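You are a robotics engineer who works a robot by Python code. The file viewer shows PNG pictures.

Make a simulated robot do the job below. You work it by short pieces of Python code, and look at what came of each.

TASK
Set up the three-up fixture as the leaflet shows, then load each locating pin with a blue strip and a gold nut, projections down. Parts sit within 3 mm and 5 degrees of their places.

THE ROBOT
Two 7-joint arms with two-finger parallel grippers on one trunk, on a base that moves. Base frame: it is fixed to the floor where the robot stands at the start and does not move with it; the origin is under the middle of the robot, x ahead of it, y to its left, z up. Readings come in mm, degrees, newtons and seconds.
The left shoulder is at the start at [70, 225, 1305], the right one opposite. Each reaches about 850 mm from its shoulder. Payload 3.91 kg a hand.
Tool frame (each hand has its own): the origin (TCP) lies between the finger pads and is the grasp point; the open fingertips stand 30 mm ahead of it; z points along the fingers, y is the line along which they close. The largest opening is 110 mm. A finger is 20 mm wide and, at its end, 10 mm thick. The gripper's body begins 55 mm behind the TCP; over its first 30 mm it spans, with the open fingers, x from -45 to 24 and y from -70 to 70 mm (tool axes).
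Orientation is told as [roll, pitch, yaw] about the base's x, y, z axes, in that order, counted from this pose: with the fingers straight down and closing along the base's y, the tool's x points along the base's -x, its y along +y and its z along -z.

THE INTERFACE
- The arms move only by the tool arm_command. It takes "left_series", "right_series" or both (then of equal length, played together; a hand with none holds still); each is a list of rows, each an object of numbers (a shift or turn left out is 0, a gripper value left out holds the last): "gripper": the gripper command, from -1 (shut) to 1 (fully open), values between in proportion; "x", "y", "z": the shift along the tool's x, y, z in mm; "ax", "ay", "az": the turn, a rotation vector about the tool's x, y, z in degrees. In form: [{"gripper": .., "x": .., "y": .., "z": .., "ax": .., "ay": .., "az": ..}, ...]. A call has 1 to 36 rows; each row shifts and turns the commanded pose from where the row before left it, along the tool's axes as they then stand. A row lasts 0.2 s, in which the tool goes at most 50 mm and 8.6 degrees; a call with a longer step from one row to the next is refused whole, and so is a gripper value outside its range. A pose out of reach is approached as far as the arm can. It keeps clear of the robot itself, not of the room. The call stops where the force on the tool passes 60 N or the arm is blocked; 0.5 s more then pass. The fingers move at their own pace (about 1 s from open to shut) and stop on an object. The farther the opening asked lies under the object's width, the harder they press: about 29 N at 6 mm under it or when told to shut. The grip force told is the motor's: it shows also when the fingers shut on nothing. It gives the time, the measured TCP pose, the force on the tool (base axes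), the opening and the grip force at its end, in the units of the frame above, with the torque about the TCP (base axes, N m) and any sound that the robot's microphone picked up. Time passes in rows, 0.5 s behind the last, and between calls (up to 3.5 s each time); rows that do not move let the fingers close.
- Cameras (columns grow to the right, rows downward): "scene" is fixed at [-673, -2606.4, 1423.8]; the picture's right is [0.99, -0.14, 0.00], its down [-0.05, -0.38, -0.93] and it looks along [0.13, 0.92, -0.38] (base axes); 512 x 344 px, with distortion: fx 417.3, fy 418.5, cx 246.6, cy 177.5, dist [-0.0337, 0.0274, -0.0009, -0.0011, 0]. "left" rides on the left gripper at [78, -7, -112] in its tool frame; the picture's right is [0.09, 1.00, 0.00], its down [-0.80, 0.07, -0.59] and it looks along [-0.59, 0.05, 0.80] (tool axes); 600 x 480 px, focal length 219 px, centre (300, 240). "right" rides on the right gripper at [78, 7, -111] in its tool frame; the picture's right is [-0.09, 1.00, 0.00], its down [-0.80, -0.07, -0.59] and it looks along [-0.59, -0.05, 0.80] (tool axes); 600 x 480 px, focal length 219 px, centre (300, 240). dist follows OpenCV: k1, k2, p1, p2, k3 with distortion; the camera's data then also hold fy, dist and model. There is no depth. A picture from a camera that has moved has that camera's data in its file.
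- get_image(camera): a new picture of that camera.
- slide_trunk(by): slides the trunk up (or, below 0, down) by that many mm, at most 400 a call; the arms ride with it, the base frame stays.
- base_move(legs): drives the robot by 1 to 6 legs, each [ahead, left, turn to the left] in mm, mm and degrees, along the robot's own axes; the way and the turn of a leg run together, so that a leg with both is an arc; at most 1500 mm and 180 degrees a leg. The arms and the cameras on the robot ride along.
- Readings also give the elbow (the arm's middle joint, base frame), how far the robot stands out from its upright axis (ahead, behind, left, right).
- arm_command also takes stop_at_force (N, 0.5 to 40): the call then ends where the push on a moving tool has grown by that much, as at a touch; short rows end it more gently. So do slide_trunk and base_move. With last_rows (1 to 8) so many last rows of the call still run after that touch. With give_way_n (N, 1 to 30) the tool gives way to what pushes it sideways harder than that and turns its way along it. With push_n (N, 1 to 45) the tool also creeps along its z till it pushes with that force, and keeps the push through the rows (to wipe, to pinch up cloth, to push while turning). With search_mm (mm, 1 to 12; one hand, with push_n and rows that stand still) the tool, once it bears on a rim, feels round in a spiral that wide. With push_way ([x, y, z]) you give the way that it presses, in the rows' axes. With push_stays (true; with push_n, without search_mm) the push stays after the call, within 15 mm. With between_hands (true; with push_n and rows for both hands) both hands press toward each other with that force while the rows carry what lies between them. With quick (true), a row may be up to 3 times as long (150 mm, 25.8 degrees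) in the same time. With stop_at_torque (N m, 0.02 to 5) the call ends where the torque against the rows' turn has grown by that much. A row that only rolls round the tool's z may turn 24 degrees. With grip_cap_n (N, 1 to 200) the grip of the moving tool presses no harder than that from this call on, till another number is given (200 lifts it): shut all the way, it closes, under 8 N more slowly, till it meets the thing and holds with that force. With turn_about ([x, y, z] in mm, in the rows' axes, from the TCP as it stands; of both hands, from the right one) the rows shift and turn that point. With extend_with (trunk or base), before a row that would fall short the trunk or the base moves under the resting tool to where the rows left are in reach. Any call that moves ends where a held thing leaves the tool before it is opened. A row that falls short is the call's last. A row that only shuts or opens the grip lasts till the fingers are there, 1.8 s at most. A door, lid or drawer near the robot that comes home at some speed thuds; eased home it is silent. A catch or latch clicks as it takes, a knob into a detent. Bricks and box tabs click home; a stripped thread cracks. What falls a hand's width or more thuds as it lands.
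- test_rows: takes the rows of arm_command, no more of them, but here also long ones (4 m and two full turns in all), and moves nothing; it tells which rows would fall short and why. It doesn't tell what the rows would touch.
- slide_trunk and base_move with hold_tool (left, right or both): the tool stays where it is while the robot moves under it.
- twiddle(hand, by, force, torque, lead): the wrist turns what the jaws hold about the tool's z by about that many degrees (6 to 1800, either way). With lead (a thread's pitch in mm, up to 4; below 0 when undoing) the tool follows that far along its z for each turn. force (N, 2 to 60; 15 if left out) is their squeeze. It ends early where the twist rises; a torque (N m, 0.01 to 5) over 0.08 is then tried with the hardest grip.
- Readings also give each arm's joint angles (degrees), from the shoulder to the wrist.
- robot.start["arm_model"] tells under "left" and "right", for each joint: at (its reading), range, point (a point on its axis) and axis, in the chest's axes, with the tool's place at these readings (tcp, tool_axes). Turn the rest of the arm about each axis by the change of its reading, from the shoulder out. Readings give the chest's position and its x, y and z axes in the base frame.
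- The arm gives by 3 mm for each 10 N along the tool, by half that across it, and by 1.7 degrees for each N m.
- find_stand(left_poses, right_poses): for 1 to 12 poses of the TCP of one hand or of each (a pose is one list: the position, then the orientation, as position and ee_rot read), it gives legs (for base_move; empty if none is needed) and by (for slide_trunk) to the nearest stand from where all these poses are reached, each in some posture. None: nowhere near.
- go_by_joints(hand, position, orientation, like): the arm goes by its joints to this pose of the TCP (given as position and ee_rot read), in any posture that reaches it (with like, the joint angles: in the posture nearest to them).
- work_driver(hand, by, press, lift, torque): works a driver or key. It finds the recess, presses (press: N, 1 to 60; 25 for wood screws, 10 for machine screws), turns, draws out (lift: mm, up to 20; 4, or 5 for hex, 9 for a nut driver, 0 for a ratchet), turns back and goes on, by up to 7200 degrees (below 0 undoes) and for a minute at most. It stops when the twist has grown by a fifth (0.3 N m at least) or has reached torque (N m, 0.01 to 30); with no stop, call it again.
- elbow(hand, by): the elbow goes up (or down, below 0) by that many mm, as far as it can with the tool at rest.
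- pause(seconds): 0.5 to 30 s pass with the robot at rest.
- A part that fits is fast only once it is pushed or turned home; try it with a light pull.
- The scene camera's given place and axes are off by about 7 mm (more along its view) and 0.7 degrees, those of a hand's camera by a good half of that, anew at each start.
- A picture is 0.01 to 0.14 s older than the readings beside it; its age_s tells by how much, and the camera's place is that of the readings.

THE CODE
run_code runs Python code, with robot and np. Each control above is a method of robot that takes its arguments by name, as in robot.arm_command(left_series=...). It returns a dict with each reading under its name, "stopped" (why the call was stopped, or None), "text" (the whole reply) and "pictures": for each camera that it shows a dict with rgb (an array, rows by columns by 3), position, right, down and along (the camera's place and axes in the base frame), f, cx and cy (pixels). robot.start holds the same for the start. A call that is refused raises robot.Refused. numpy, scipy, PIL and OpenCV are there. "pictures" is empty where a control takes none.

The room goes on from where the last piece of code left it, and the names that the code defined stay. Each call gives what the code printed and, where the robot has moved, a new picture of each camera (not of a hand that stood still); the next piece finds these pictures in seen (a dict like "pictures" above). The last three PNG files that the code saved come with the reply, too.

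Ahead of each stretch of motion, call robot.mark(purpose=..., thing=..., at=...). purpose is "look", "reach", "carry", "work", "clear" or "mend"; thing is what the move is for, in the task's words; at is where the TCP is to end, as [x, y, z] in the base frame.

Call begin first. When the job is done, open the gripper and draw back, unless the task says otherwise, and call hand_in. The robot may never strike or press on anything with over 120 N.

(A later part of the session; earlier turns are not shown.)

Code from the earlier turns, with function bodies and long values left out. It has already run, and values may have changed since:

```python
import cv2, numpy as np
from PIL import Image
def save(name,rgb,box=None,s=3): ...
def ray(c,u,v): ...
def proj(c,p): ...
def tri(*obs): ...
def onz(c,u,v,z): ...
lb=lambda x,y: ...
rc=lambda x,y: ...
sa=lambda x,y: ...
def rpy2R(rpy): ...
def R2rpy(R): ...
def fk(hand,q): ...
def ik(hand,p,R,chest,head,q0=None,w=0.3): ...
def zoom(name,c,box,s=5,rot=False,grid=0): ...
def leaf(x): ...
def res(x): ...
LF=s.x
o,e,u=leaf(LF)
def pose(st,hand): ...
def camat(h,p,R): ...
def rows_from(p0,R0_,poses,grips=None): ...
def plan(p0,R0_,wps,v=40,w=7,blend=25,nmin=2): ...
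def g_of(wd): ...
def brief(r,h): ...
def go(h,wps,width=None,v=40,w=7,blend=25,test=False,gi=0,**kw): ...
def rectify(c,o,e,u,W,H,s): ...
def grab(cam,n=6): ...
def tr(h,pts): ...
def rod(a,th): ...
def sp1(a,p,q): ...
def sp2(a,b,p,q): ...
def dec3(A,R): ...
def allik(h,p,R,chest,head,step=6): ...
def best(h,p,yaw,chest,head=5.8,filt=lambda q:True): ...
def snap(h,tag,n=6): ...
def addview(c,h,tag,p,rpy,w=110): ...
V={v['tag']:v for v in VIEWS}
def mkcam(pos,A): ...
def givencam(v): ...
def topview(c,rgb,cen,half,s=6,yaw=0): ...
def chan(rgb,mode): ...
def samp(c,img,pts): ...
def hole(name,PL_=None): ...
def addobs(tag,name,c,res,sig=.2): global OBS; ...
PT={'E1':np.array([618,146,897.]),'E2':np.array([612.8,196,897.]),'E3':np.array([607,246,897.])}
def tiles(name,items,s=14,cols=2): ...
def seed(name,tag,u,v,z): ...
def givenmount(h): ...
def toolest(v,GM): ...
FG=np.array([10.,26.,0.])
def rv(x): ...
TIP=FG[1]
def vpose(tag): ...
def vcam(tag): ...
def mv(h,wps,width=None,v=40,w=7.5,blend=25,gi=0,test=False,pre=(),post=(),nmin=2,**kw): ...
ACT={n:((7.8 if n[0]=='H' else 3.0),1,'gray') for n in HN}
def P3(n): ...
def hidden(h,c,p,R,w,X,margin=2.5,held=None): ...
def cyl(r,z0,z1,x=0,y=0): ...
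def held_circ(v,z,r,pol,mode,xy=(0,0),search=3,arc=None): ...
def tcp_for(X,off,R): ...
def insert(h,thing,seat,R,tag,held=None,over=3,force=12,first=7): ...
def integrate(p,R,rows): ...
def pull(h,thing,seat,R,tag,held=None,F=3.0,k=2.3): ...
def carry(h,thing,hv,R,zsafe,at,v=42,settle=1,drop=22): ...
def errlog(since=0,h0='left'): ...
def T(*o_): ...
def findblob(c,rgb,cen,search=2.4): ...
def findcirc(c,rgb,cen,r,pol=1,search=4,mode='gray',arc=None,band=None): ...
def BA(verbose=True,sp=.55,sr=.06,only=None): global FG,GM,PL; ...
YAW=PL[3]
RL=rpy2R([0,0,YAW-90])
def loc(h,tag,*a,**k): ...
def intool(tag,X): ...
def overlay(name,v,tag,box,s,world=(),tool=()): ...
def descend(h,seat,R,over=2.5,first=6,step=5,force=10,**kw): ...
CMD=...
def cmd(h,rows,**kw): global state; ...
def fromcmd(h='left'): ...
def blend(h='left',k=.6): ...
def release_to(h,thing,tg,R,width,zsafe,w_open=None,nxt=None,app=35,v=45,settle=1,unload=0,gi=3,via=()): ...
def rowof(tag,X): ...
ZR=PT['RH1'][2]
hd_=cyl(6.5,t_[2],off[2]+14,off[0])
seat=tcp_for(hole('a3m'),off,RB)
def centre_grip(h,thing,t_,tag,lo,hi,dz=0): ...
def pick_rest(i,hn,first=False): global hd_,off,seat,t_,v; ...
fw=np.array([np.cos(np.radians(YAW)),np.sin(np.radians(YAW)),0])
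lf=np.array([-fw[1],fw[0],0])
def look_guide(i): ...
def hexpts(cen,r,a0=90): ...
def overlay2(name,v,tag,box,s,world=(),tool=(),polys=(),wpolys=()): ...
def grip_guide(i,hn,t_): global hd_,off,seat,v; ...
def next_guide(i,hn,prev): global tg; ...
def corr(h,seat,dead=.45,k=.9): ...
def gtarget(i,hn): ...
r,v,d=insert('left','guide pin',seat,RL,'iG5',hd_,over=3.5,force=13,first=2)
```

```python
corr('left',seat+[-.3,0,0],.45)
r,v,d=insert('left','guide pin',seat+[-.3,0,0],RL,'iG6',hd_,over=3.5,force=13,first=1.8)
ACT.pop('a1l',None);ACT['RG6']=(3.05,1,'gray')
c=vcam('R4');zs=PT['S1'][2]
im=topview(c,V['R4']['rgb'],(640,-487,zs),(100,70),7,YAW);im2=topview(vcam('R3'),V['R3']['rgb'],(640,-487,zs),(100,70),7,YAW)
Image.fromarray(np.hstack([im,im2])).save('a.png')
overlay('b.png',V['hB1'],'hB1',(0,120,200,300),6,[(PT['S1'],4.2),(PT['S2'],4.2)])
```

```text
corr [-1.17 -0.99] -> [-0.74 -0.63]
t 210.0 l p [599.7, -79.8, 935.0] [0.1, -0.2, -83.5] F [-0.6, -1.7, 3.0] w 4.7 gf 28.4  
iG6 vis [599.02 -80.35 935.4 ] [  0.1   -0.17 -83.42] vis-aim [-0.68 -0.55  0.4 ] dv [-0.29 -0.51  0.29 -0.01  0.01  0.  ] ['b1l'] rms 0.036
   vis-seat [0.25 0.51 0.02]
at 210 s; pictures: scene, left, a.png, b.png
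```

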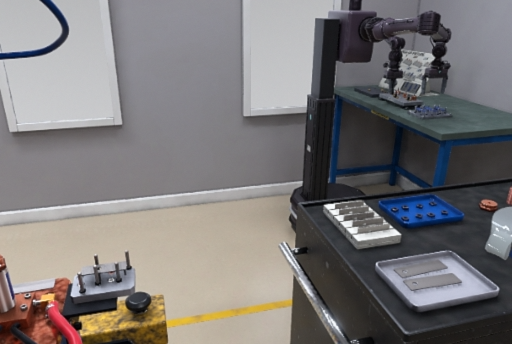

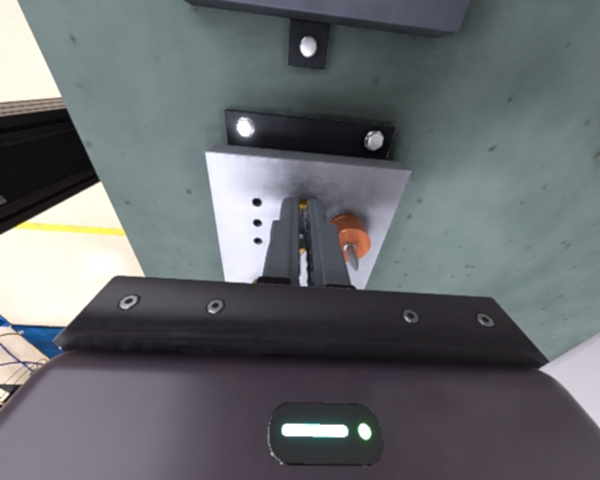

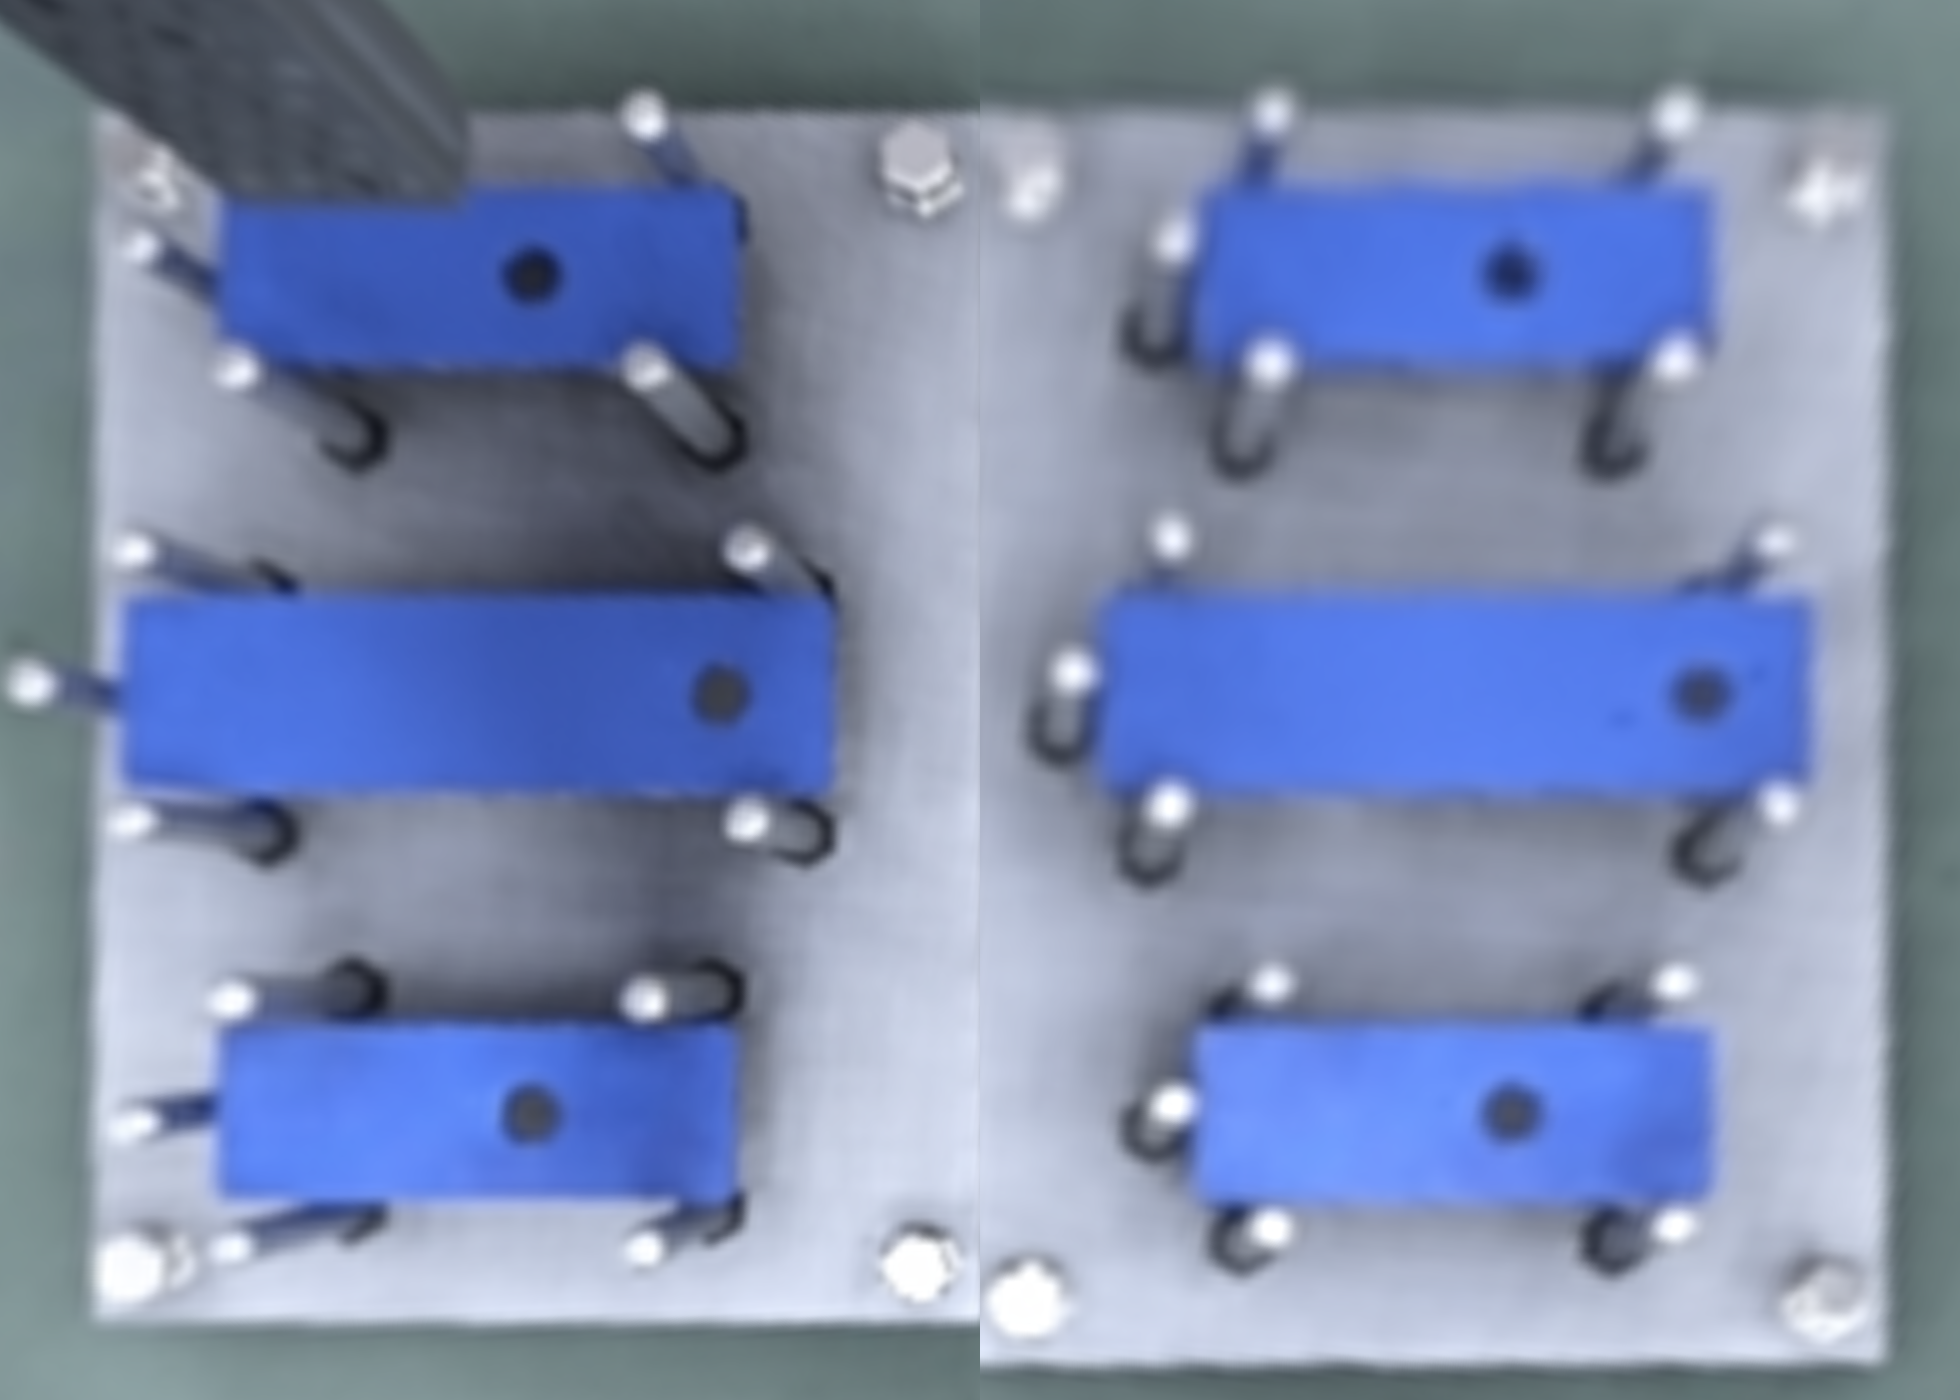

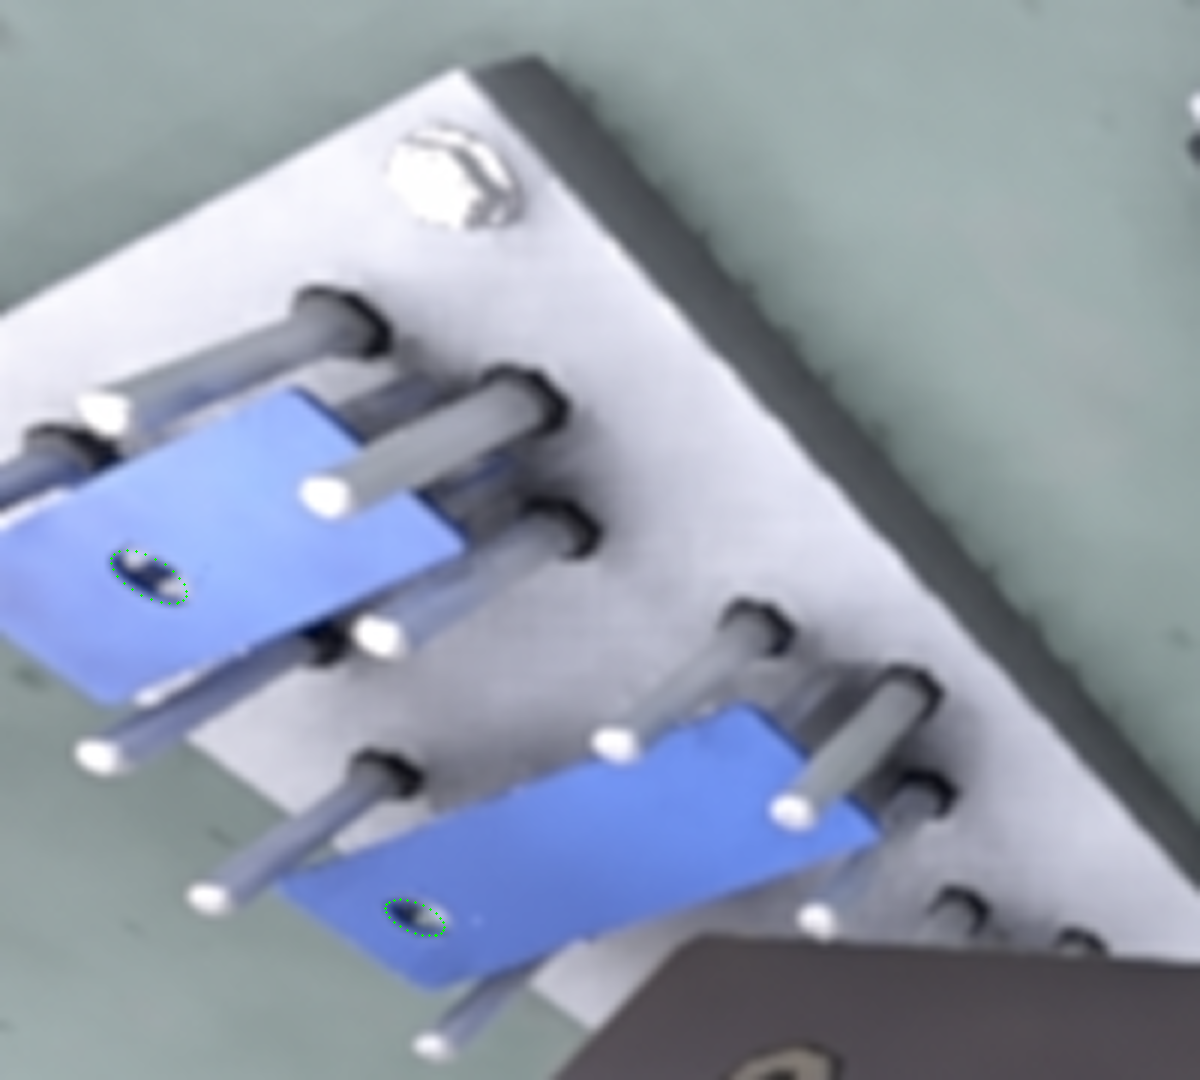

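```python
print('peg2 tip',T(('gP1',401,186.3),('gP2',382,241),('L4',301.3,242),('hB3',544,175)))
print('peg3 tip',T(('gP1',383.5,232.5),('gP2',368.5,274.5),('L4',298.5,263.5),('hB3',488,191)))
print('peg1 tip',T(('gP1',427.3,123),('gP2',401,199),('L4',303.7,216.5),('cE1',296.5,265.7)))
cen=(632,70,881)
ims=[topview(vcam(t),V[t]['rgb'],(628,76,880.5),(25,55),8,YAW) for t in('gP1','gP2','gG1','hB3','L4','iB3')]
Image.fromarray(np.vstack([np.hstack(ims[i:i+2]) for i in(0,2,4)])).save('a.png')
ims=[topview(vcam(t),V[t]['rgb'],PT['N1'],16,12,YAW) for t in('gP2','gP3','gB1','L4')]
ims2=[topview(vcam(t),V[t]['rgb'],PT['N2'],16,12,YAW) for t in('gP1','gP2','gG1','hB3')]
Image.fromarray(np.vstack([np.hstack(ims),np.hstack(ims2)])).save('b.png')
oo=o+e*LF[5]*.56
ims=[rectify(vcam(t),oo,e,u,LF[5]*.4,90,9)[:, :] if False else rectify(dict(vcam(t),rgb=V[t]['rgb']),oo,e,u,LF[5]*.4,90,9) for t in('L4','gE1')]
Image.fromarray(np.vstack(ims)).save('c.png')
```

```text
peg2 tip (array([632.1,  75.9, 886.3]), [0.4, 0.3, 0.9, 1.0])
peg3 tip (array([637.3,  41.7, 883. ]), [0.7, 0.6, 0.7, 0.6])
peg1 tip (array([629.1, 107.7, 887.2]), [0.3, 0.6, 0.3, 0.2])
at 210 s; pictures: a.png, b.png, c.png
```

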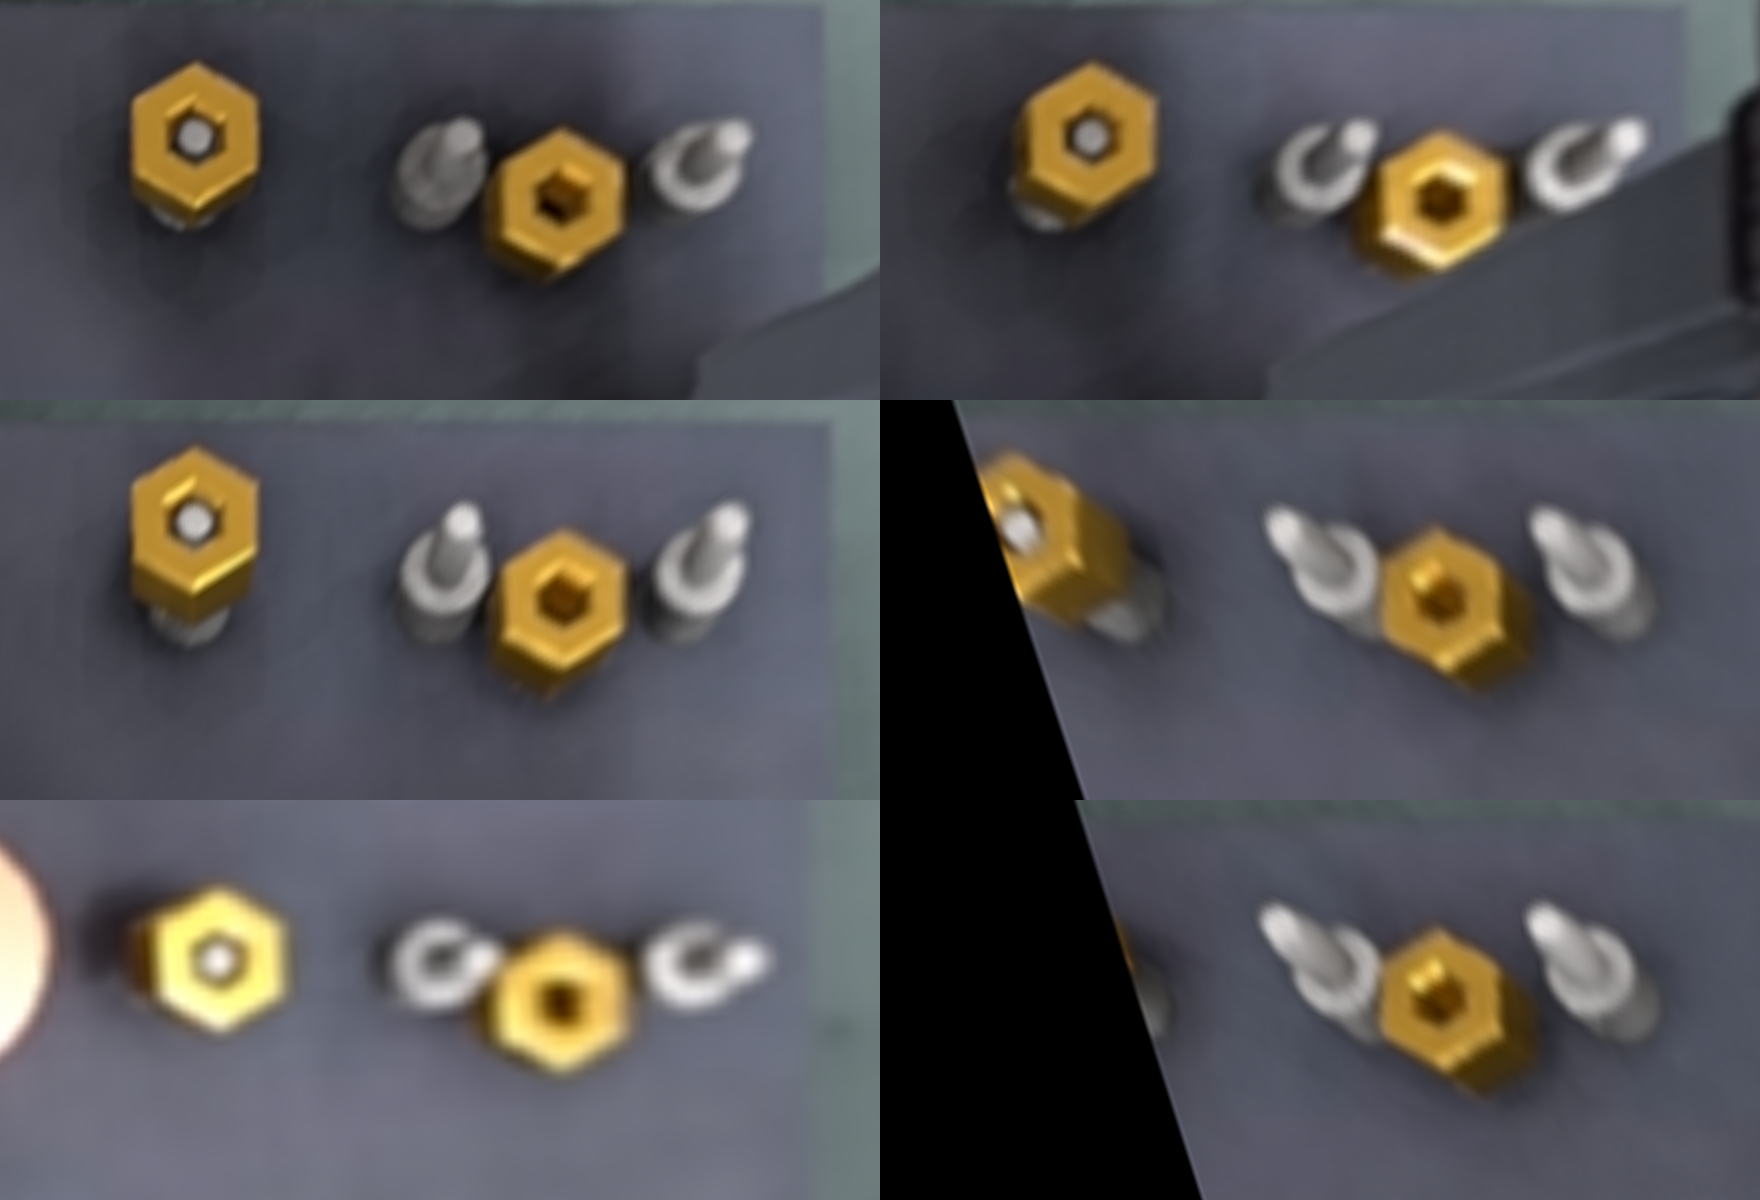

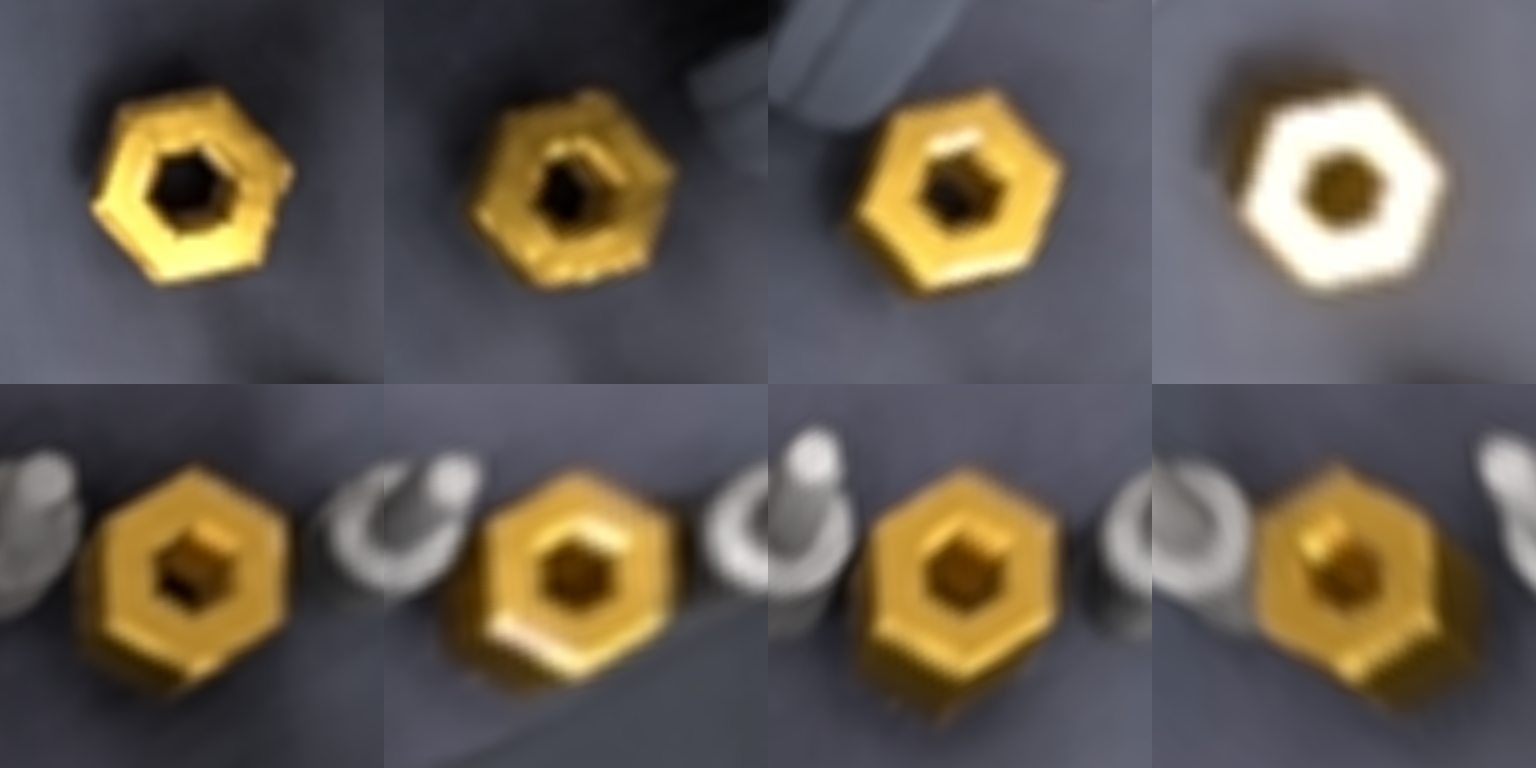

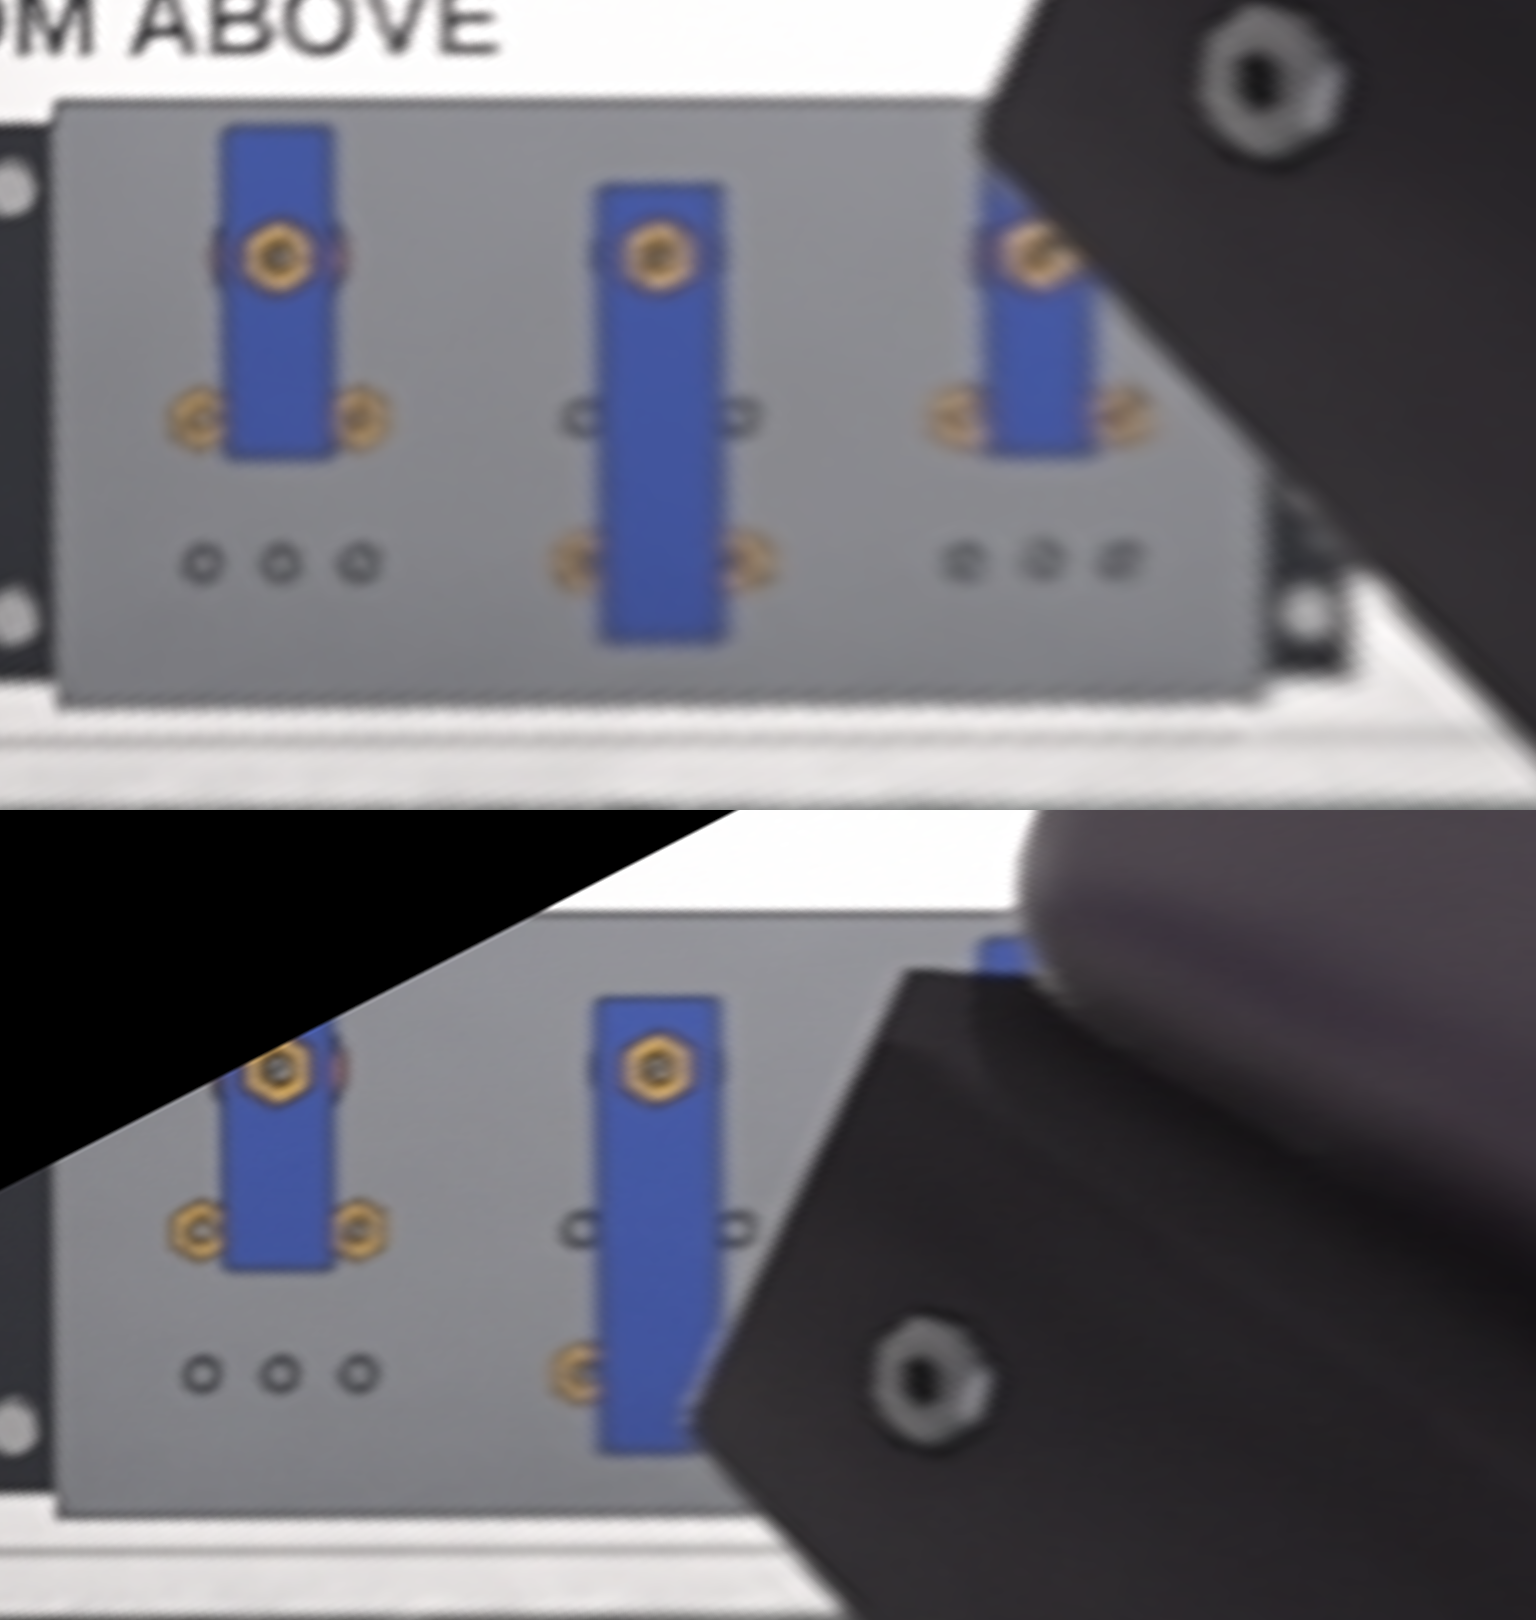

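```python
def tv2px(tag,x,y,cen=(640,-487,None),half=(100,70),s=7):
    b=half[0]-y/s;a=half[1]-x/s;X=np.array([cen[0],cen[1],zs])+fw*b+lf*a;return (vcam(tag),*proj(vcam(tag),X))
POST={}
for nme,a,b,S_ in[('s1a',(232,1000),(292,983),'S1'),('s1b',(645,1000),(695,982),'S1'),('s1c',(230,1248),(292,1227),'S1'),('s1d',(645,1250),(694,1226),'S1'),('s1e',(133,1122),(194,1104),'S1'),
  ('s2a',(133,549),(191,538),'S2'),('s2b',(747,549),(795,541),'S2'),('s2c',(130,820),(190,804),'S2'),('s2d',(747,823),(801,806),'S2'),('s3c',(237,370),(291,361),'S3'),('s3d',(646,368),(695,360),'S3'),('s3b',(646,116),(698,117),'S3')]:
    X,er=tri(tv2px('R4',*a),tv2px('R3',*b));POST[nme]=X;d_=X-PT[S_];print(nme,X,er,'s',round(d_@lf,1),'lat',round(d_@fw,1),'up',round(d_[2],1))
PT['N3']=np.array([629.1,107.7,886.8]);RN=rpy2R([0,0,YAW-60])
tg=np.r_[PT['N3'][:2],892+TIP]+[1,.3,0]
cmd('left',[{'z':1.2}])
release_to('left','guide pin',tg,RN,25,984,w_open=15,nxt='gold nut',unload=2.2,gi=3)
v=loc('left','gN3');t_=intool('gN3',PT['N3']);print(t_,held_circ(v,t_[2],2,-1,'blue',t_[:2],2))
overlay2('a.png',v,'gN3',(252,160,352,260),10,wpolys=[hexpts(PT['N3'],8.7,YAW),hexpts(PT['N2'],8.7,YAW)])
```

```text
s1a [ 594.4 -462.   899.4] [0.0, 0.0] s 35.8 lat 16.6 up 11.5
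s1b [ 600.8 -517.6  899. ] [0.1, 0.1] s -20.2 lat 16.7 up 11.1
s1c [ 560.9 -465.8  899.7] [0.1, 0.1] s 35.8 lat -17.1 up 11.8
s1d [ 567.1 -521.3  899. ] [0.2, 0.2] s -20.1 lat -17.2 up 11.1
s1e [ 576.3 -450.4  899.2] [0.1, 0.1] s 49.3 lat -0.0 up 11.3
s2a [ 654.  -441.3  898.8] [0.2, 0.2] s 76.8 lat 18.3 up 10.9
s2b [ 663.2 -524.4  898.9] [0.0, 0.0] s -6.8 lat 18.0 up 11.0
s2c [ 617.3 -445.3  899.2] [0.2, 0.2] s 76.9 lat -18.6 up 11.3
s2d [ 626.2 -529.   900.3] [0.2, 0.2] s -7.2 lat -19.2 up 12.4
s3c [ 680.  -452.3  898.4] [0.3, 0.3] s 35.9 lat -17.1 up 10.5
s3d [ 686.4 -507.9  898.8] [0.2, 0.2] s -20.1 lat -17.0 up 10.9
s3b [ 719.9 -504.3  899.3] [0.1, 0.1] s -20.3 lat 16.7 up 11.4
t 210.4 l p [599.7, -79.8, 934.9] [0.2, -0.3, -83.5] F [-1.6, -2.1, 7.6] w 4.7 gf 29.1  
t 211.9 l p [597.6, -78.9, 935.1] [0.2, 0.3, -83.4] F [-0.2, -0.2, 0.4] w 14.5 gf 0.1  
t 215.2 l p [627.4, 109.4, 919.3] [-0.2, -0.3, -53.6] F [0.4, 0.3, 0.1] w 24.3 gf 0.0  
gN3 vis [627.71 109.52 919.08] [ -0.23  -0.32 -53.44] vis-aim [-2.39  1.52 -0.19] dv [-0.75 -0.26 -0.18  0.02  0.    0.1 ] ['RH1', 'RH2', 'RP1', 'RP2', 'RP3', 'RB1', 'RG1', 'RG2', 'RG3'] rms 0.13799999999999998
[-2.10999454  0.16207877 32.29367992] (array([-2.39384591, -0.13106197, 32.29367992]), np.float64(1.6462362363976948), 0.0774014580134979, 64.43033269590876)
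at 215 s; pictures: scene, left, a.png
```

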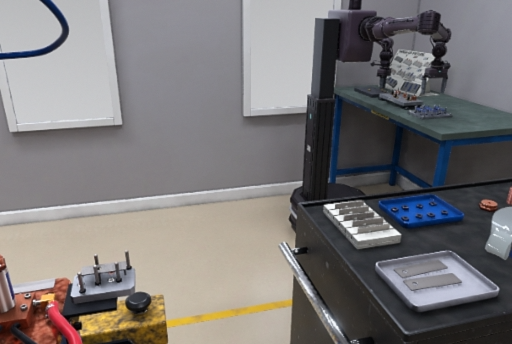

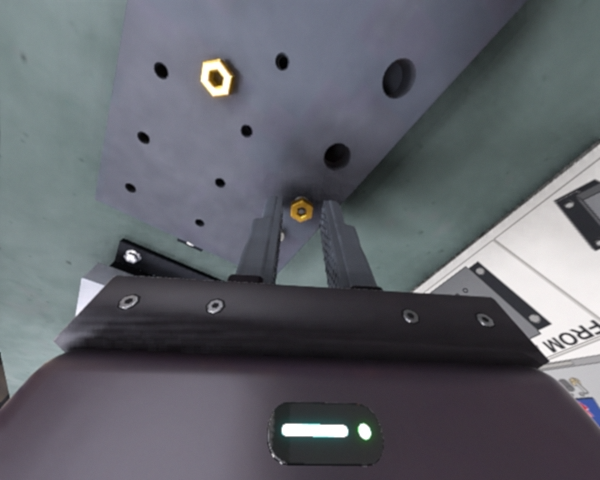

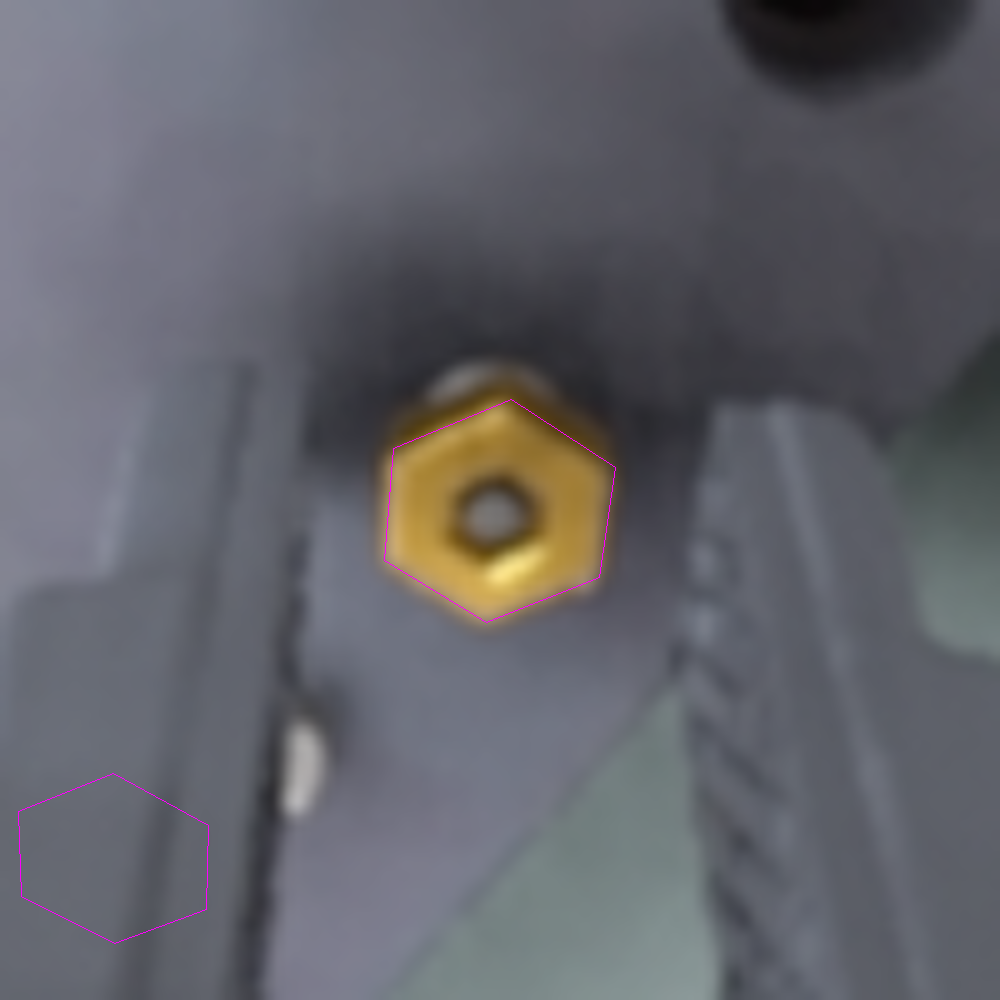

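```python
RS=rpy2R([0,0,YAW+90]);RP=rpy2R([0,0,YAW+180])
for n in('S1','S2','S3'):ACT[n]=(3.95,1,'blue')
def strip_rect(cen,R_ax,L0_,L1_,Wd):
    a,b=R_ax;return [np.array(cen)+s_*a+t*b for s_,t in((-L0_,-Wd/2),(L1_,-Wd/2),(L1_,Wd/2),(-L0_,Wd/2),(-L0_,-Wd/2))]
SG={'S1':(30,44,25,20.5),'S3':(30,44,25,20.5),'S2':(16,86,28,33)}
tg=PT['S1']+20.5*lf;tg[2]=905+TIP
robot.mark(purpose="reach",thing="blue strip",at=np.round(tg-[0,0,21]).tolist())
fromcmd('right');p,R=CMD['right'];ps=plan(p,R,[(tg+[0,0,32],RS),(tg+[0,0,7],RS)],30,7.5,22)+[(tg+[0,0,2.5],RS),(tg,RS)]
cmd('right',rows_from(p,R,ps,[g_of(36)]+[None]*(len(ps)-1))+[{},{}]);fromcmd('right')
v=loc('right','aS1');print(intool('aS1',PT['S1']))
overlay2('a.png',v,'aS1',(200,120,400,290),6,[(X,2.5) for X in POST.values()],wpolys=[strip_rect(PT[n],(lf,fw),*SG[n][:3]) for n in SG])
```

```text
t 217.1 r p [578.6, -480.5, 933.6] [-0.1, 0.0, 96.4] F [0.4, -0.4, 0.7] w 36.1 gf 0.1  
aS1 vis [ 579.75 -480.53  932.88] [-5.000e-02 -1.000e-02  9.646e+01] vis-aim [ 0.17 -1.47  0.6 ] dv [ 0.79 -0.17 -0.61 -0.    0.02 -0.  ] ['S1', 'S2', 'S3'] rms 0.10200000000000001
[1.90332810e+01 3.36170949e-02 4.49542093e+01]
at 217 s; pictures: scene, right, a.png
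```

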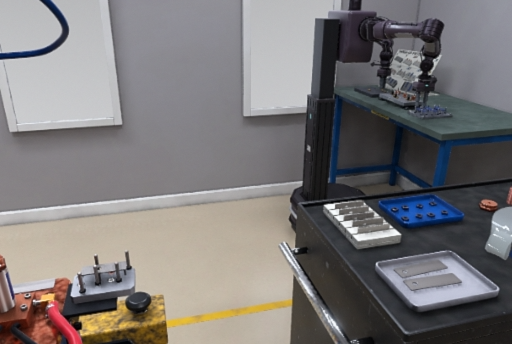

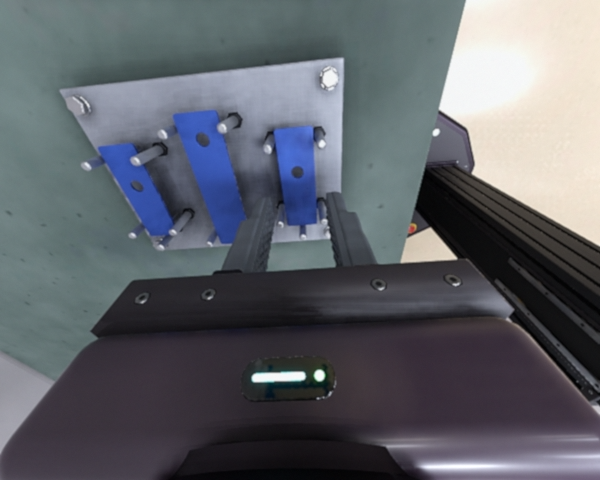

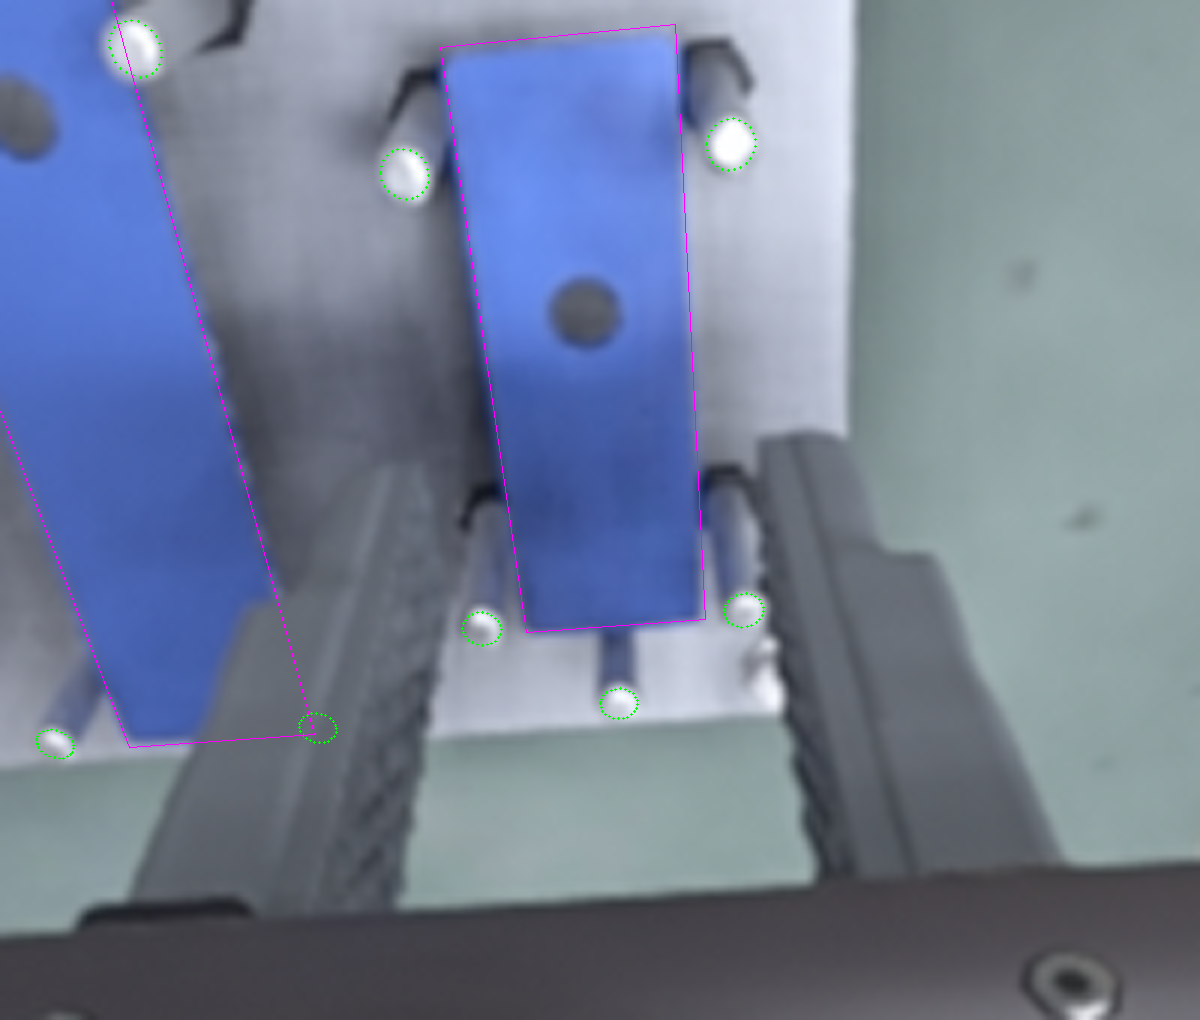

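```python
cr=mkcam(*MOUNT['right']);print([proj(cr,[FG[0],sy*(18.05+FG[2]),TIP]).round(1) for sy in(-1,1)])
for n,X in POST.items():
    PT[n]=X.astype(float);ACT[n]=(2.4,-1,'gray')
def to_strip(n,tag,hover_tag):
    s_=SG[n][3];tg=PT[n]+s_*lf;tg[2]=PT[n][2]-4.6+TIP
    robot.mark(purpose="reach",thing="blue strip",at=np.round(tg).tolist())
    corr('right',tg,.3)
    descend('right',tg,RS,over=0,first=4,step=6,force=6)
    v=loc('right',tag);t_=intool(tag,PT[n]);print(t_,held_circ(v,t_[2],3.95,1,'blue',t_[:2],2))
    overlay2('a.png',v,tag,(220,130,380,290),7,[(X,2.5) for X in POST.values()],wpolys=[strip_rect(PT[n],(lf,fw),*SG[n][:3])]);return t_
t_=to_strip('S1','gS1','aS1')
```

```text
[array([270.6, 197.1]), array([325.7, 192.6])]
   corr [-0.17  1.47] -> [-0.12  1.05]
t 218.8 r p [580.5, -479.3, 911.1] [0.0, 0.0, 96.4] F [-0.2, 0.4, 1.1] w 36.1 gf 0.1  
gS1 vis [ 580.04 -478.54  909.36] [ 4.000e-02 -7.000e-02  9.641e+01] vis-aim [-0.46  0.76 -1.74] dv [ 0.56  0.11 -1.33  0.03 -0.   -0.05] ['S1', 'S2', 'S3', 's1b', 's1d', 's1e', 's2b', 's2d', 's3d'] rms 0.22999999999999998
[20.99273765  0.47695575 21.4166952 ] (array([21.14066732,  0.41461375, 21.4166952 ]), np.float64(4.16011063411207), 0.07965423318304322, 127.15218931949516)
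at 219 s; pictures: scene, right, a.png
```

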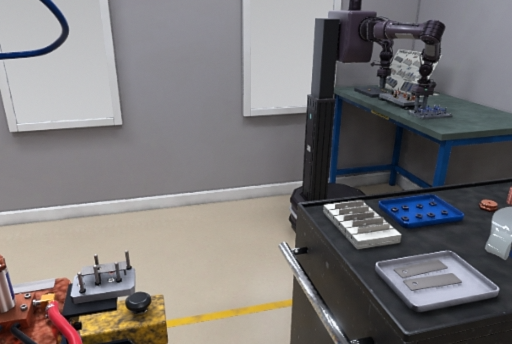

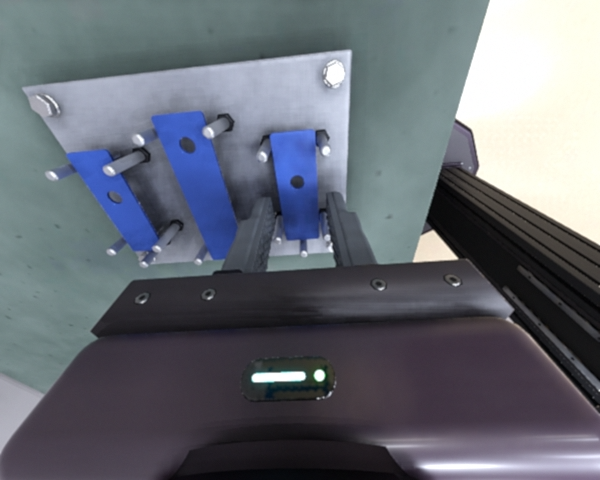

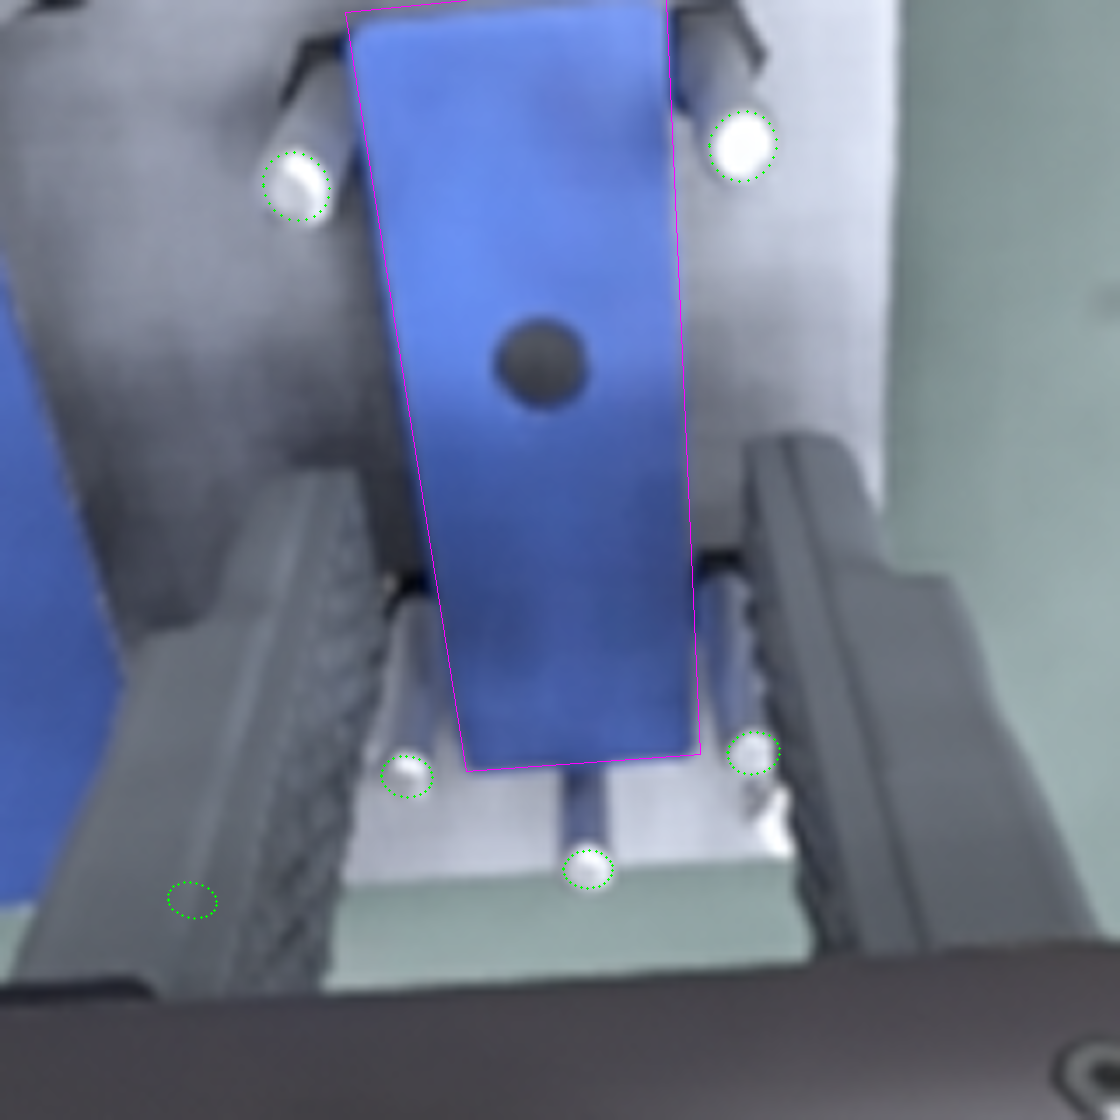

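```python
def strip_in_tool(v,z,x0,n):
    """hole, yaw and width of the held strip from its outline (level, at tool z)"""
    c=mkcam(*MOUNT[v['hand']]);f=findcirc(c,v['rgb'],[x0,0,z],4.1,1,2.5,'br');img=chan(v['rgb'],'br');Wd=SG[n][2];pts={-1:[],1:[]}
    for x in np.arange(12,x0+SG[n][0]-3,1.5):
        for sg in(-1,1):
            t=np.linspace(Wd/2-3,Wd/2+3,31);I=samp(c,img,np.stack([np.full(31,x),sg*t,np.full(31,z)],-1))[0];G=np.maximum(-np.diff(I),0)**2
            if I[0]-I[-1]>25:pts[sg].append((x,sg*(G*(t[1:]+t[:-1])/2).sum()/G.sum()))
    fit={sg:np.polyfit(*np.array(pts[sg]).T,1) for sg in pts if len(pts[sg])>5}
    print('   strip hole',f and (f[0].round(2),np.round(f[1:],2)),'edges',{sg:(np.degrees(a[0]).round(2),np.polyval(a,x0).round(2)) for sg,a in fit.items()})
    return f[0] if f else None,fit
ACT.pop('S1')
strip_in_tool(v if False else V['gS1'],t_[2],t_[0],'S1')
v=centre_grip('right','blue strip',t_,'cS1',20,26.5);t_=intool('cS1',PT['S1']);print(t_)
hs,fit=strip_in_tool(v,t_[2],t_[0],'S1')
overlay2('a.png',v,'cS1',(220,120,380,280),7,[(X,2.5) for X in POST.values()],wpolys=[strip_rect(PT['S1'],(lf,fw),*SG['S1'][:3])])
```

```text
strip hole (array([21.19,  0.38, 21.42]), array([4.0000e+00, 4.0000e-02, 1.0228e+02])) edges {-1: (np.float64(0.11), np.float64(-12.37)), 1: (np.float64(-0.03), np.float64(12.83))}
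t 219.6 r p [580.5, -479.0, 911.6] [0.0, 0.0, 96.4] F [0.8, -0.7, 0.6] w 23.7 gf 29.4  
cS1 vis [ 579.94 -478.18  909.74] [-1.000e-02 -6.000e-02  9.641e+01] vis-aim [-0.1   0.36  0.38] dv [ 0.42  0.17 -1.41  0.02 -0.08 -0.05] ['S2', 'S3', 's1b', 's1d', 's1e', 's2b', 's2d', 's3d', 's3b'] rms 0.254
[21.35669278  0.43860743 21.79659669]
   strip hole (array([21.63,  0.12, 21.8 ]), array([4.000e+00, 5.000e-02, 9.414e+01])) edges {-1: (np.float64(0.22), np.float64(-12.68)), 1: (np.float64(0.35), np.float64(12.51))}
at 220 s; pictures: scene, right, a.png
```

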